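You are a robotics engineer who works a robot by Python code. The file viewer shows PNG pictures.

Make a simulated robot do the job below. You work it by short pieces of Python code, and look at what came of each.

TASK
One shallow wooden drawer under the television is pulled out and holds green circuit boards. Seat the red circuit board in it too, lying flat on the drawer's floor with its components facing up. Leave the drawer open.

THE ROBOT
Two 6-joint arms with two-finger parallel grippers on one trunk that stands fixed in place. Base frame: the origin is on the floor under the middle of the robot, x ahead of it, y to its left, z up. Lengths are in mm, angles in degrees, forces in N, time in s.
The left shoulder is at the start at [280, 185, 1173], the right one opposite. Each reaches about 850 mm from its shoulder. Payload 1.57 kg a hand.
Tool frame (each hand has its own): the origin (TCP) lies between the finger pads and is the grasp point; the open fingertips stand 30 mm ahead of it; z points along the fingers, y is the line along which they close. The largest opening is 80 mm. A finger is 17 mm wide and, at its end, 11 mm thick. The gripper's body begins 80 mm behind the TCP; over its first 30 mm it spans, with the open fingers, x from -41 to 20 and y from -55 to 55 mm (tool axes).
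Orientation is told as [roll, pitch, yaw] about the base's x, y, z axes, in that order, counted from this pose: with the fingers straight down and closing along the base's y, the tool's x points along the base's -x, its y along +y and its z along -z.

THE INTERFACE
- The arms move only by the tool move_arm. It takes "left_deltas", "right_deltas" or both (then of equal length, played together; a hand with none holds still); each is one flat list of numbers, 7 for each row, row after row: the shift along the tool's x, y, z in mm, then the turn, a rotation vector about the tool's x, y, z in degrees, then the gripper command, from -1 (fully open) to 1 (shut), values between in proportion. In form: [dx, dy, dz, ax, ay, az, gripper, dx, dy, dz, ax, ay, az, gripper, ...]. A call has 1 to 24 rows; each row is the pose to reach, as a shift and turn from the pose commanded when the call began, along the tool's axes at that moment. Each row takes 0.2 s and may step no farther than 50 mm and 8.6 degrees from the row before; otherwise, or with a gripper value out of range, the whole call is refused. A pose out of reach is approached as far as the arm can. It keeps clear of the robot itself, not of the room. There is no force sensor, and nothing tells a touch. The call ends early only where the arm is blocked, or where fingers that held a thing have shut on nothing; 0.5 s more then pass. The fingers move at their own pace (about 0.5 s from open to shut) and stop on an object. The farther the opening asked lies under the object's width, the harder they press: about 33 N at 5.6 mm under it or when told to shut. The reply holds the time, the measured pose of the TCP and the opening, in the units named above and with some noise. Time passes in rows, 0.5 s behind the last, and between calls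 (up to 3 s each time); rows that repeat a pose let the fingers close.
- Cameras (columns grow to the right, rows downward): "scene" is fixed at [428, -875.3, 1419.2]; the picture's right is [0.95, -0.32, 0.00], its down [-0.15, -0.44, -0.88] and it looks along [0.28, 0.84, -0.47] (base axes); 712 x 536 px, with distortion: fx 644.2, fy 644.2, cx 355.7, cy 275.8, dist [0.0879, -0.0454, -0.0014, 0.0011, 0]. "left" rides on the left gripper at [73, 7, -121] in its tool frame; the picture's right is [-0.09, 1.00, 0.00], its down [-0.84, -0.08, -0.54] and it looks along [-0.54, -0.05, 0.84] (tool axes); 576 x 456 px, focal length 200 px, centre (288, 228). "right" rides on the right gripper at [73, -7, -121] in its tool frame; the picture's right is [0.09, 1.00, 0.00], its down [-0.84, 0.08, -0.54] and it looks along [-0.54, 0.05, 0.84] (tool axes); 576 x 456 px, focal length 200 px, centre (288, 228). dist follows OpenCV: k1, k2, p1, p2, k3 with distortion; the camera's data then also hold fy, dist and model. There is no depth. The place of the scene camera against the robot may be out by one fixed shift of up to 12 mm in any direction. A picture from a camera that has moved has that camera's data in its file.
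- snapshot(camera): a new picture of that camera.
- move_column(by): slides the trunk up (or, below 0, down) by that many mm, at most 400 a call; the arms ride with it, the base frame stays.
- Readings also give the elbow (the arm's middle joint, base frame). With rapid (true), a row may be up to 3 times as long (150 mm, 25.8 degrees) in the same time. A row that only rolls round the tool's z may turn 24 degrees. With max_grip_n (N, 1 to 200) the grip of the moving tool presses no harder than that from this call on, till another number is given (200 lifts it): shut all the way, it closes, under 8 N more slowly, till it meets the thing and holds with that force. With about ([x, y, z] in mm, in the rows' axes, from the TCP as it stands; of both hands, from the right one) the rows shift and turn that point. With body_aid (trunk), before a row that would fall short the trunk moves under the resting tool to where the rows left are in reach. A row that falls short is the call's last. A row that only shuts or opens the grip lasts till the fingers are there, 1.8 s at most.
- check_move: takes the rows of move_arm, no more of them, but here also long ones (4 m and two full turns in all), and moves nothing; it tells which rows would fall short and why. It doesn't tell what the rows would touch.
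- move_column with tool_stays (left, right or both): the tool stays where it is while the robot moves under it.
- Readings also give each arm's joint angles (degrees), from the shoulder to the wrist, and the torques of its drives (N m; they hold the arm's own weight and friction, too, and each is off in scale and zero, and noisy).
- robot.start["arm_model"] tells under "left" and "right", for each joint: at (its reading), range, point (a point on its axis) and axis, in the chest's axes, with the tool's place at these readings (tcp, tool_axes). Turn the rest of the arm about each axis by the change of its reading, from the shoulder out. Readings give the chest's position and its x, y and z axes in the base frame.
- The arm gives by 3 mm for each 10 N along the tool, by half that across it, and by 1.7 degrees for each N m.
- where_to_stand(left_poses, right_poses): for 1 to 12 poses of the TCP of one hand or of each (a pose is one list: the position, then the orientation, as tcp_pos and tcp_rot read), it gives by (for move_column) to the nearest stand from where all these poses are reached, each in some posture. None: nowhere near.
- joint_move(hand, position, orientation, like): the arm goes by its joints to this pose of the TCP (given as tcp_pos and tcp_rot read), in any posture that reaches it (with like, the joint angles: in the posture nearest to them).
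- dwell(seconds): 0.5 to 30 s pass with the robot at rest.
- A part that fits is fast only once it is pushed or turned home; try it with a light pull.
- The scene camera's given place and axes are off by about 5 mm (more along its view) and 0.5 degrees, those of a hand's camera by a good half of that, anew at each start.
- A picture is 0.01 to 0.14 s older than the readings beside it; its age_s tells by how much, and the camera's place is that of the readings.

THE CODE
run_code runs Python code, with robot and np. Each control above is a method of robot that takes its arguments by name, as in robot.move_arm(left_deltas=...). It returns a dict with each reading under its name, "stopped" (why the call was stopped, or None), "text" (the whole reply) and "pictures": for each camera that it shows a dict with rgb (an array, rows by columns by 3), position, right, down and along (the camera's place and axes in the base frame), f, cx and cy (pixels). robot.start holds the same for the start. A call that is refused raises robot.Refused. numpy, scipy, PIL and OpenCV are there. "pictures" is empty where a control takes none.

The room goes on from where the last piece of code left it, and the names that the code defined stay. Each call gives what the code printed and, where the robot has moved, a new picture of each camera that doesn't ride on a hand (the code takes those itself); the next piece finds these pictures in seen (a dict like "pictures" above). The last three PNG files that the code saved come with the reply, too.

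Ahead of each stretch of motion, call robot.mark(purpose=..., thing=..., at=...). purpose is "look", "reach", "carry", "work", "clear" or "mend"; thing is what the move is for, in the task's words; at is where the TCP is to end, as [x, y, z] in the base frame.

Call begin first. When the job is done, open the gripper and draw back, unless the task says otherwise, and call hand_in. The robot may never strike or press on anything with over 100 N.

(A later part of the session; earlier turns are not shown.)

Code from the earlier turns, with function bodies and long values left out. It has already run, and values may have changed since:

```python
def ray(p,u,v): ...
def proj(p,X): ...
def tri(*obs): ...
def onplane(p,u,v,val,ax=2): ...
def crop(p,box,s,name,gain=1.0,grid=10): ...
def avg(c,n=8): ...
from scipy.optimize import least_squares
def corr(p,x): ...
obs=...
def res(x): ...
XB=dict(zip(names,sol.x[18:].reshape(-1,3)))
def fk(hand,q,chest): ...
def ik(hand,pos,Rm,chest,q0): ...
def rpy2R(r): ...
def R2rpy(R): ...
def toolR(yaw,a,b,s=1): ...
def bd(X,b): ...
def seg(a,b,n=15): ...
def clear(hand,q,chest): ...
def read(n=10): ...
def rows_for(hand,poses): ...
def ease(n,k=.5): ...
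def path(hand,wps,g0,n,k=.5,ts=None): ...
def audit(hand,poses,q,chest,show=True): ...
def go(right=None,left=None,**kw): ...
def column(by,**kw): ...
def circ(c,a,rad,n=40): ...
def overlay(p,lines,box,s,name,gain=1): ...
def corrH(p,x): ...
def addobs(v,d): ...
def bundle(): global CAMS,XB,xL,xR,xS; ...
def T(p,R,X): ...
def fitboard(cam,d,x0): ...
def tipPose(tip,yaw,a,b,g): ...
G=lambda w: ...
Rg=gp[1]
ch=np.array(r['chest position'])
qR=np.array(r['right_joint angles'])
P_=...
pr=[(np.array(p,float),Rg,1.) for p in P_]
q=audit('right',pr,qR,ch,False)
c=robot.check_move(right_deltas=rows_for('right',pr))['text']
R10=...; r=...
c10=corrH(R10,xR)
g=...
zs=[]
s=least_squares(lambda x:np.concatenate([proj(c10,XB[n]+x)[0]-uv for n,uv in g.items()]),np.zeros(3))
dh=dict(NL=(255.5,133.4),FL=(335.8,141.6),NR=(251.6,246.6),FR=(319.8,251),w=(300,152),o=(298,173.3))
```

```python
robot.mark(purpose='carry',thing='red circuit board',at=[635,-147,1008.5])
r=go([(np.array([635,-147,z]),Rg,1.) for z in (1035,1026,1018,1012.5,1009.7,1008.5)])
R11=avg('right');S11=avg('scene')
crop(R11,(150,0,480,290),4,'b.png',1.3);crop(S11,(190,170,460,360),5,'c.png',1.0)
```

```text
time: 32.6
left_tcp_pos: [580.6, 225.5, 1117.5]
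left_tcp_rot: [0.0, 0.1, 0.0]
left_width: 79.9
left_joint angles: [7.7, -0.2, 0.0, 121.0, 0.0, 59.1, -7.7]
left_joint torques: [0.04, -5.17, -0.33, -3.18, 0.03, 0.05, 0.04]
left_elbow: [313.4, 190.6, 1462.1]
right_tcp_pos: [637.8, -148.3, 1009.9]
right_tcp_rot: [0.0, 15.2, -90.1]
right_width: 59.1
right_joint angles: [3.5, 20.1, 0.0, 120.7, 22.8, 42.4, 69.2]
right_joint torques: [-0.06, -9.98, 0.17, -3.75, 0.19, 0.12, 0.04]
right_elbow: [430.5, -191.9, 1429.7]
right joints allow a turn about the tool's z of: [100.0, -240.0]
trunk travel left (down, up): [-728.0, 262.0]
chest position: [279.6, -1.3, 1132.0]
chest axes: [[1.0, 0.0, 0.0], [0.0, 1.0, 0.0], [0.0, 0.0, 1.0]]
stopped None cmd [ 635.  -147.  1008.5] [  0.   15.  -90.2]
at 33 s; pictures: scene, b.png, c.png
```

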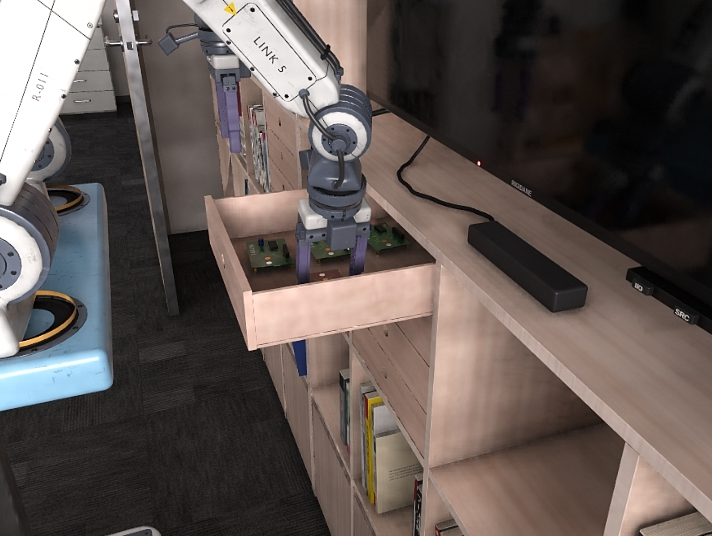

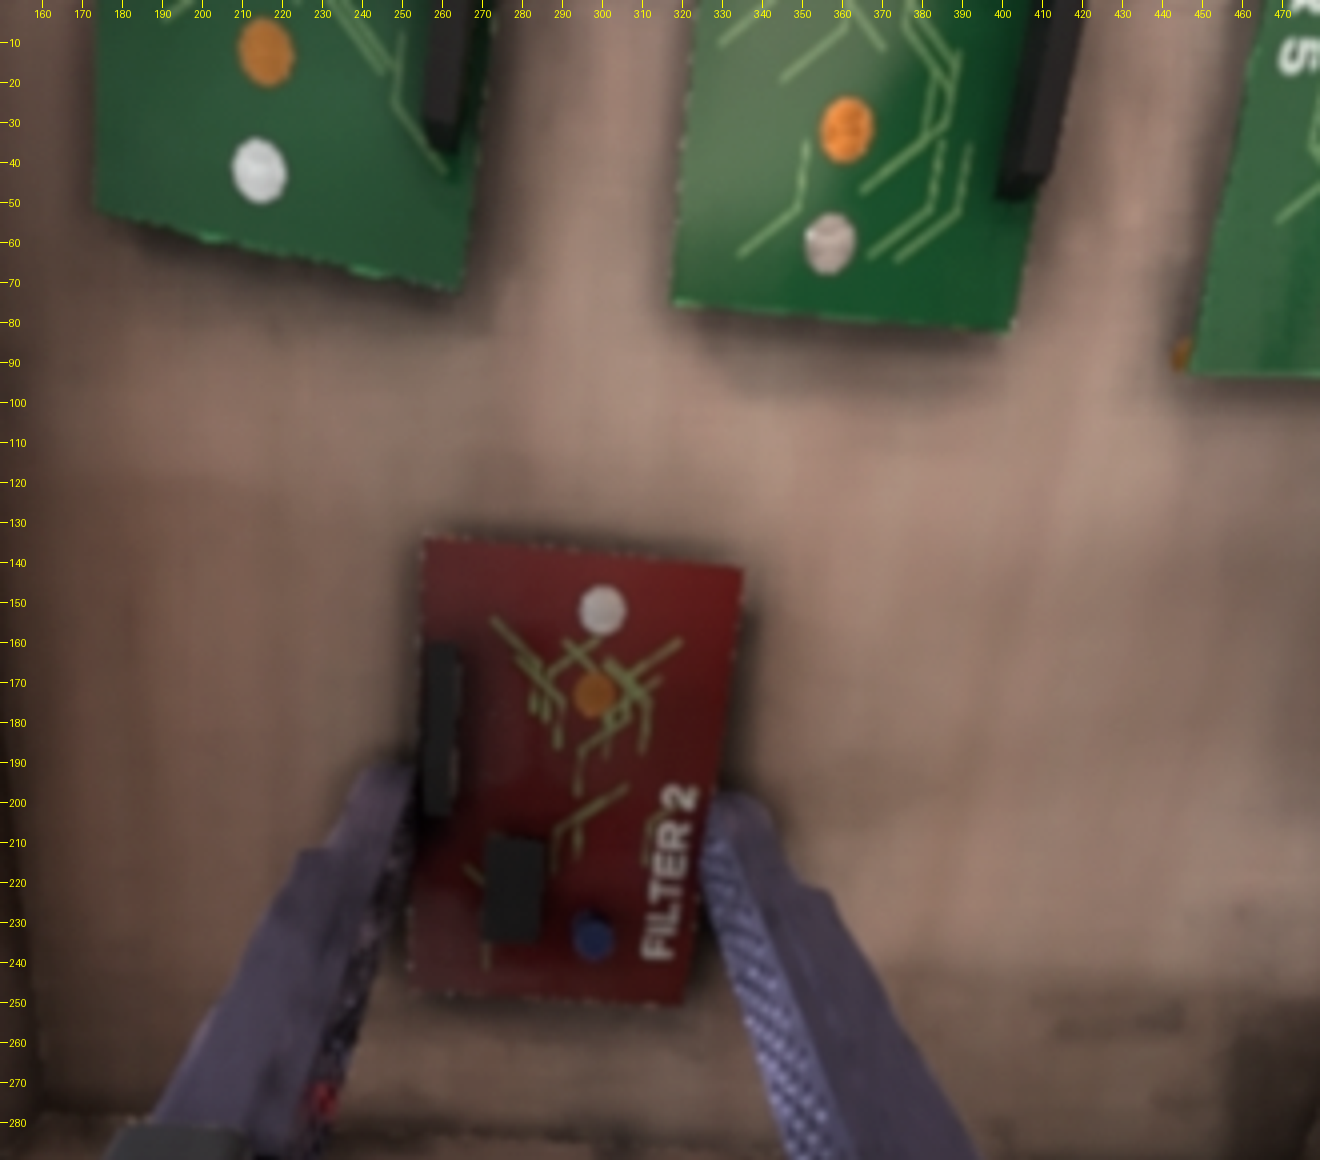

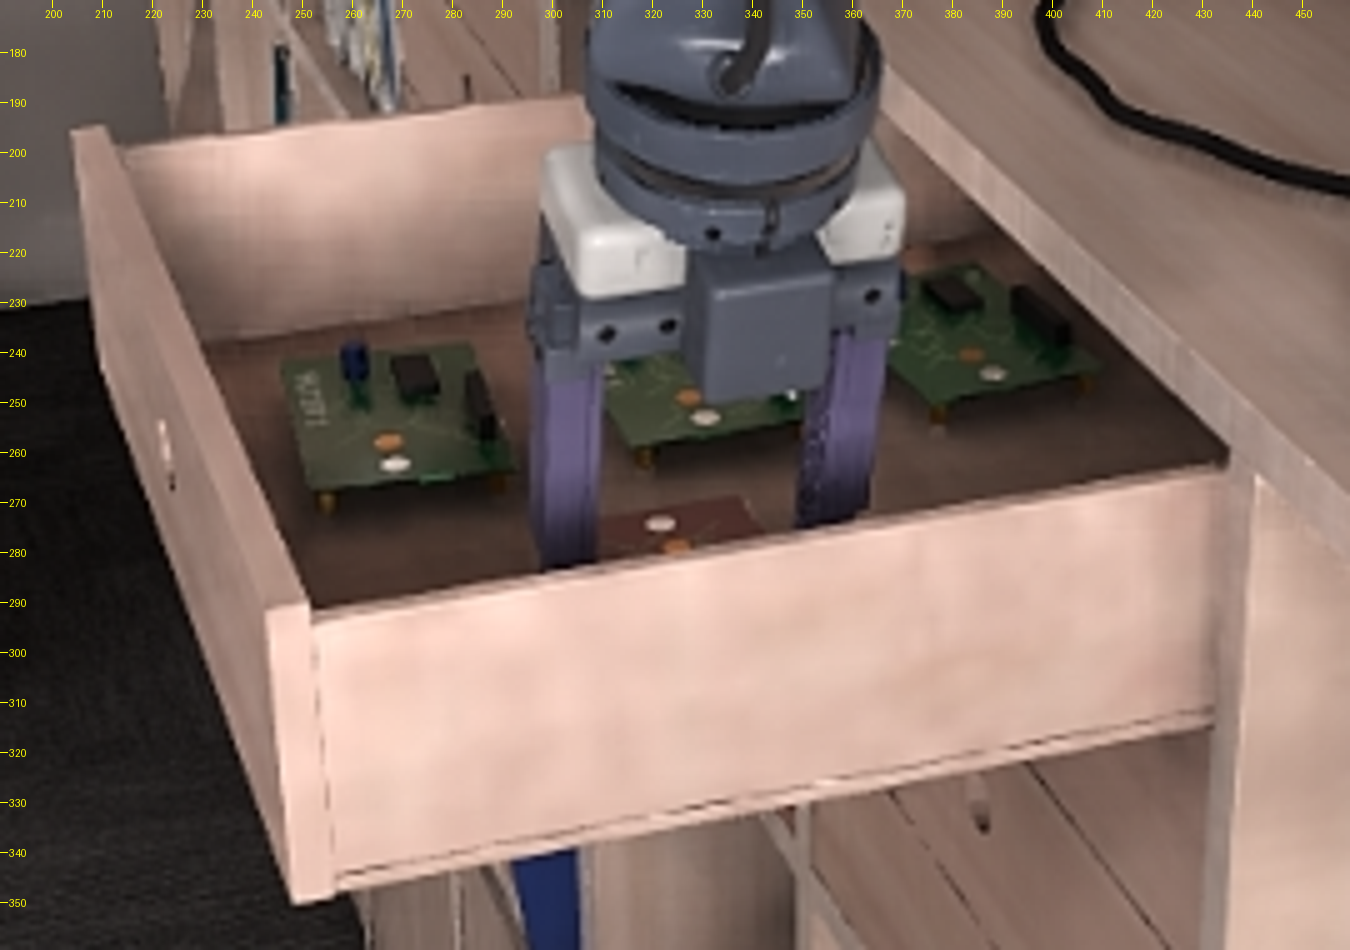

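```python
c11=corrH(R11,xR)
g2=dict(g1FR=(172.7,52),g1BR=(264.8,73),g1w=(214.2,42),g1o=(215.8,12.4),g2FR=(317.2,75.3),g2BR=(402.7,82.8),g3FR=(446.2,93.3))
for n,uv in g2.items(): print(n,tri((CAMS['S'],*obs[n]['S']),(c11,*uv)))
print('red w',tri((CAMS['S'],321.6,274.2),(c11,300,152)),'FL',tri((CAMS['S'],337.8,268.5),(c11,335.8,141.6)))
fb=fitboard(c11,dh,[635,-135,987,0]);print(fb)
z=fb[0][2]
print(np.linalg.norm(onplane(c11,*g2['g1FR'],z)-onplane(c11,*g2['g1BR'],z)),np.linalg.norm(onplane(c11,*g2['g2FR'],z)-onplane(c11,*g2['g2BR'],z)),np.linalg.norm(onplane(c11,*dh['NL'],z)-onplane(c11,*dh['FL'],z)))
```

```text
g1FR (array([552.3, -48.3, 988.4]), [1.2, 1.2])
g1BR (array([611.3, -53.4, 986.6]), [1.4, 1.4])
g1w (array([578.6, -40.1, 987.3]), [1.0, 1.0])
g1o (array([579.9, -24.9, 987.1]), [1.0, 1.0])
g2FR (array([646.8, -52.3, 988.7]), [1.2, 1.2])
g2BR (array([706.2, -51.1, 988.4]), [1.0, 1.0])
g3FR (array([738.6, -54.6, 989. ]), [0.8, 0.8])
red w (array([ 640.7, -101.4,  987.8]), [0.8, 0.8]) FL (array([667. , -92. , 987.7]), [0.3, 0.3])
(array([ 6.3759e+02, -1.3683e+02,  9.8597e+02,  3.0000e-02]), np.float64(0.22))
60.46924838295913 60.31865383113261 60.000333332407415
at 33 s; pictures: none, as the robot has not moved
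```

```python
P_=[[635,-147,1008.5],[635,-147,1009.5],[635,-148,1016],[635,-151,1032],[635,-156,1057],[633,-164,1087],[628,-173,1118],[621,-182,1145],[614,-189,1164],[610,-192,1173]]
pr=[(np.array(p,float),Rg,-1.) for p in P_]
robot.mark(purpose='clear',thing='red circuit board',at=P_[-1])
r=go(pr)
R12=avg('right');S12=avg('scene');L12=avg('left')
crop(R12,(0,0,576,456),2,'a.png',1,50);crop(R12,(220,60,440,240),5,'b.png',1.3);crop(S12,(190,170,460,360),5,'c.png',1.0)
```

```text
time: 35.3
left_tcp_pos: [580.6, 225.5, 1117.5]
left_tcp_rot: [0.0, 0.1, 0.0]
left_width: 79.9
left_joint angles: [7.7, -0.2, 0.0, 121.0, 0.0, 59.1, -7.8]
left_joint torques: [0.07, -5.39, -0.05, -3.24, 0.0, 0.04, 0.03]
left_elbow: [313.4, 190.6, 1462.1]
right_tcp_pos: [613.5, -191.7, 1171.7]
right_tcp_rot: [0.0, 15.2, -90.1]
right_width: 79.8
right_joint angles: [11.3, 3.2, 0.0, 107.5, 15.6, 72.9, 73.6]
right_joint torques: [-0.39, -8.24, 0.17, -5.08, 0.2, 0.18, 0.09]
right_elbow: [334.7, -196.3, 1460.7]
right joints allow a turn about the tool's z of: [90.0, -240.0]
trunk travel left (down, up): [-728.0, 262.0]
chest position: [279.7, -1.3, 1131.9]
chest axes: [[1.0, 0.0, -0.0001], [0.0, 1.0, 0.0], [0.0001, 0.0, 1.0]]
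stopped None cmd [ 610. -192. 1173.] [  0.   15.  -90.2]
at 35 s; pictures: scene, a.png, b.png, c.png
```

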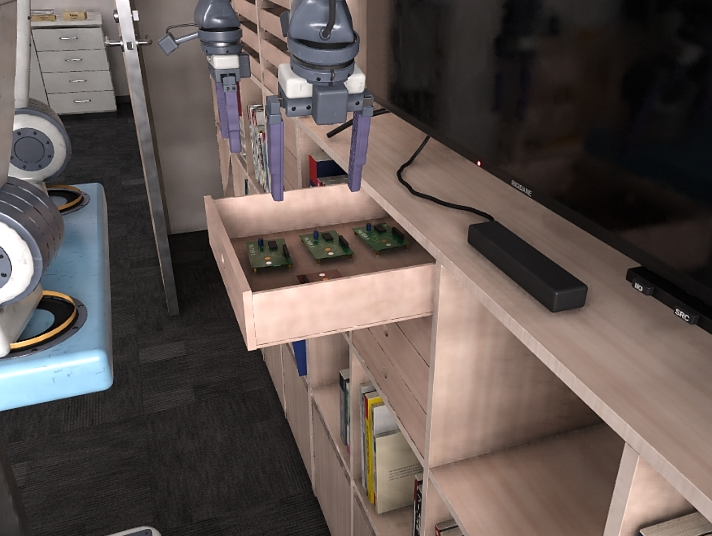

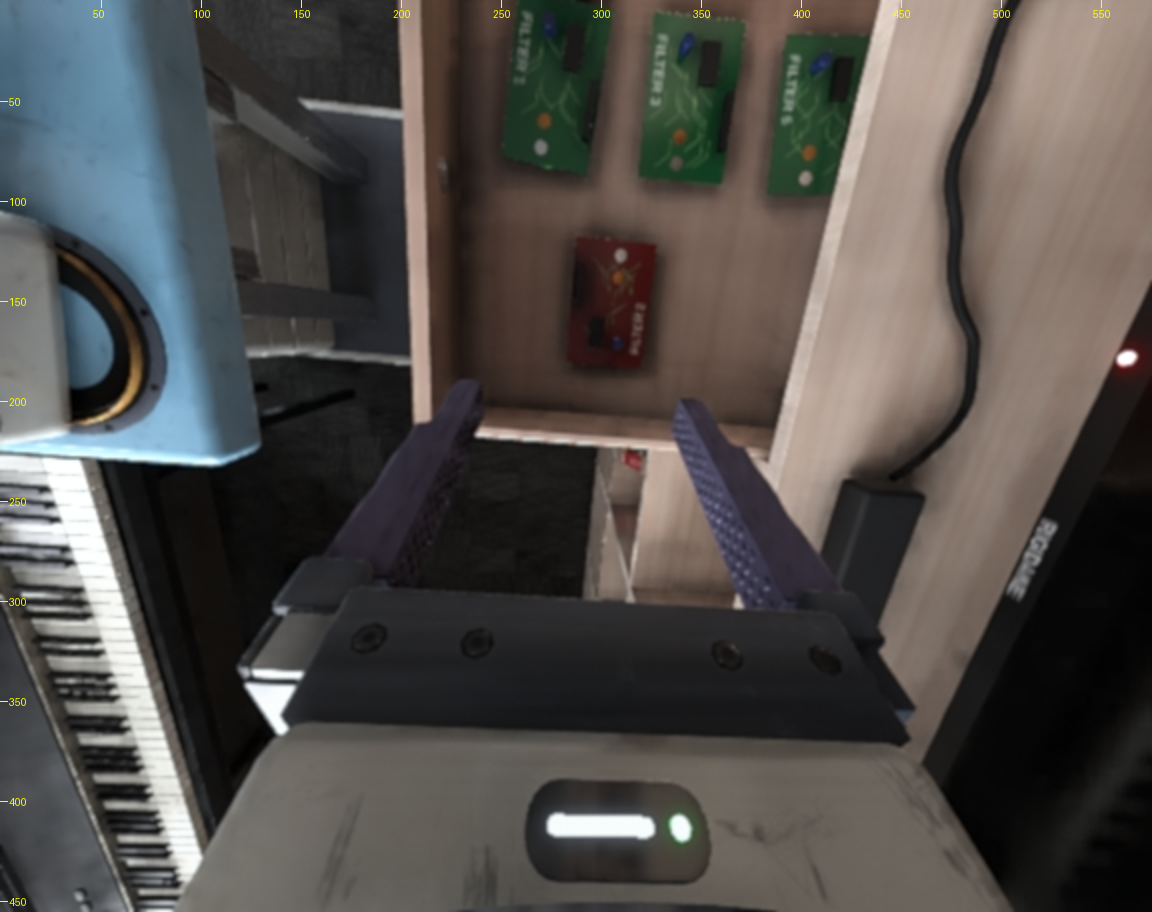

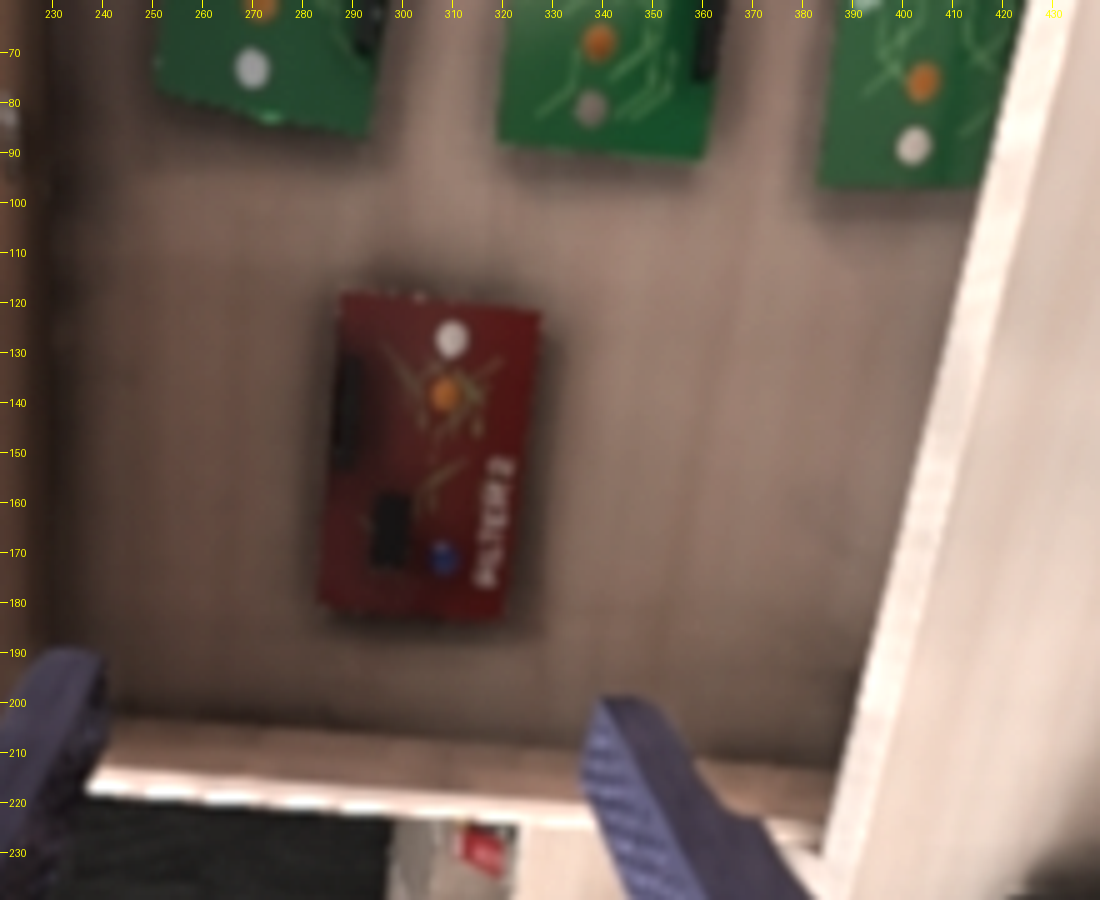

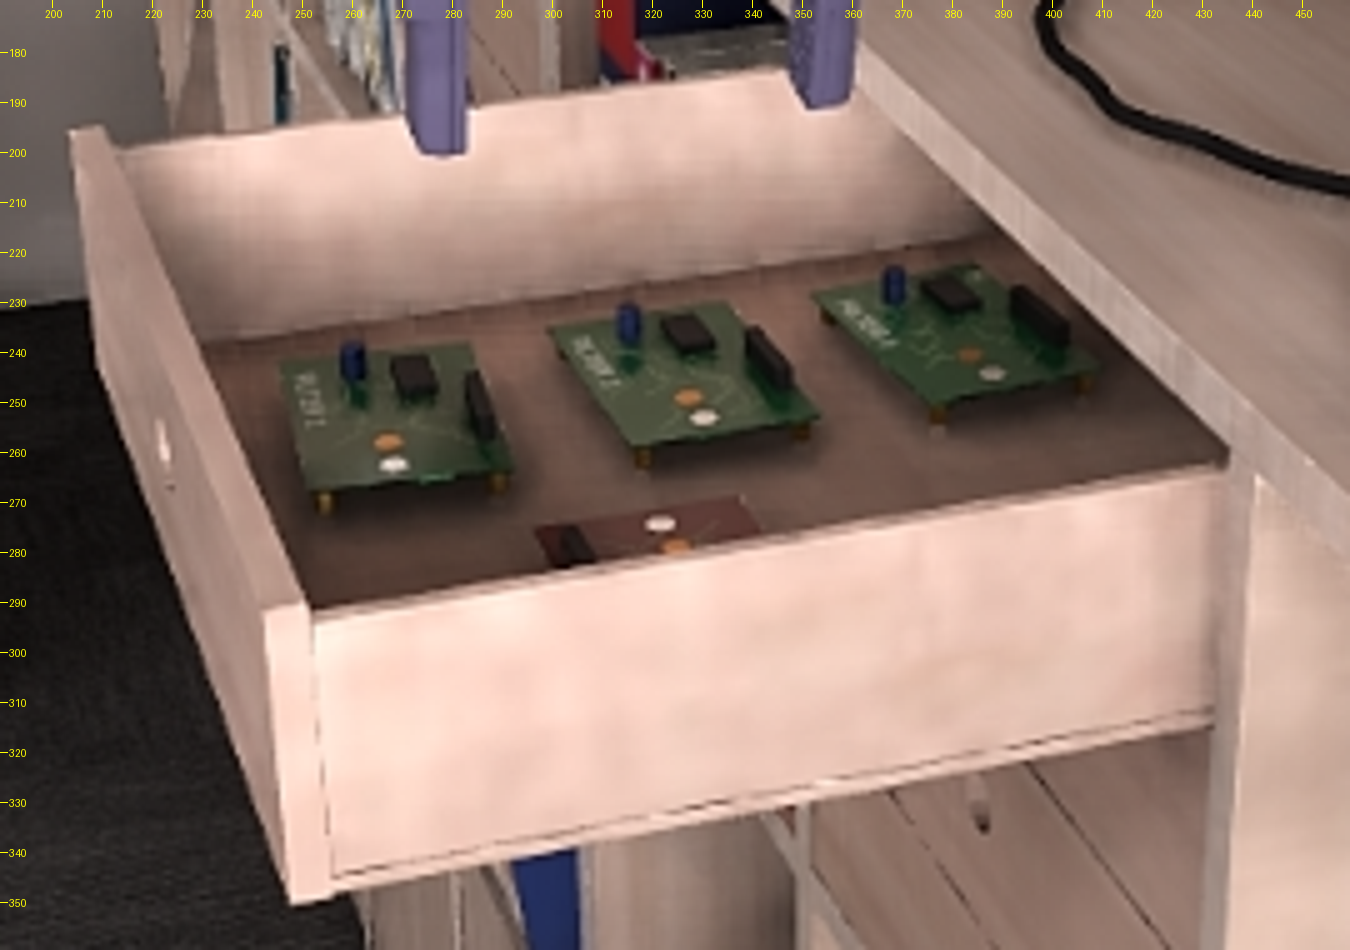

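Request:
hand_in()

```text
Handed in.
```

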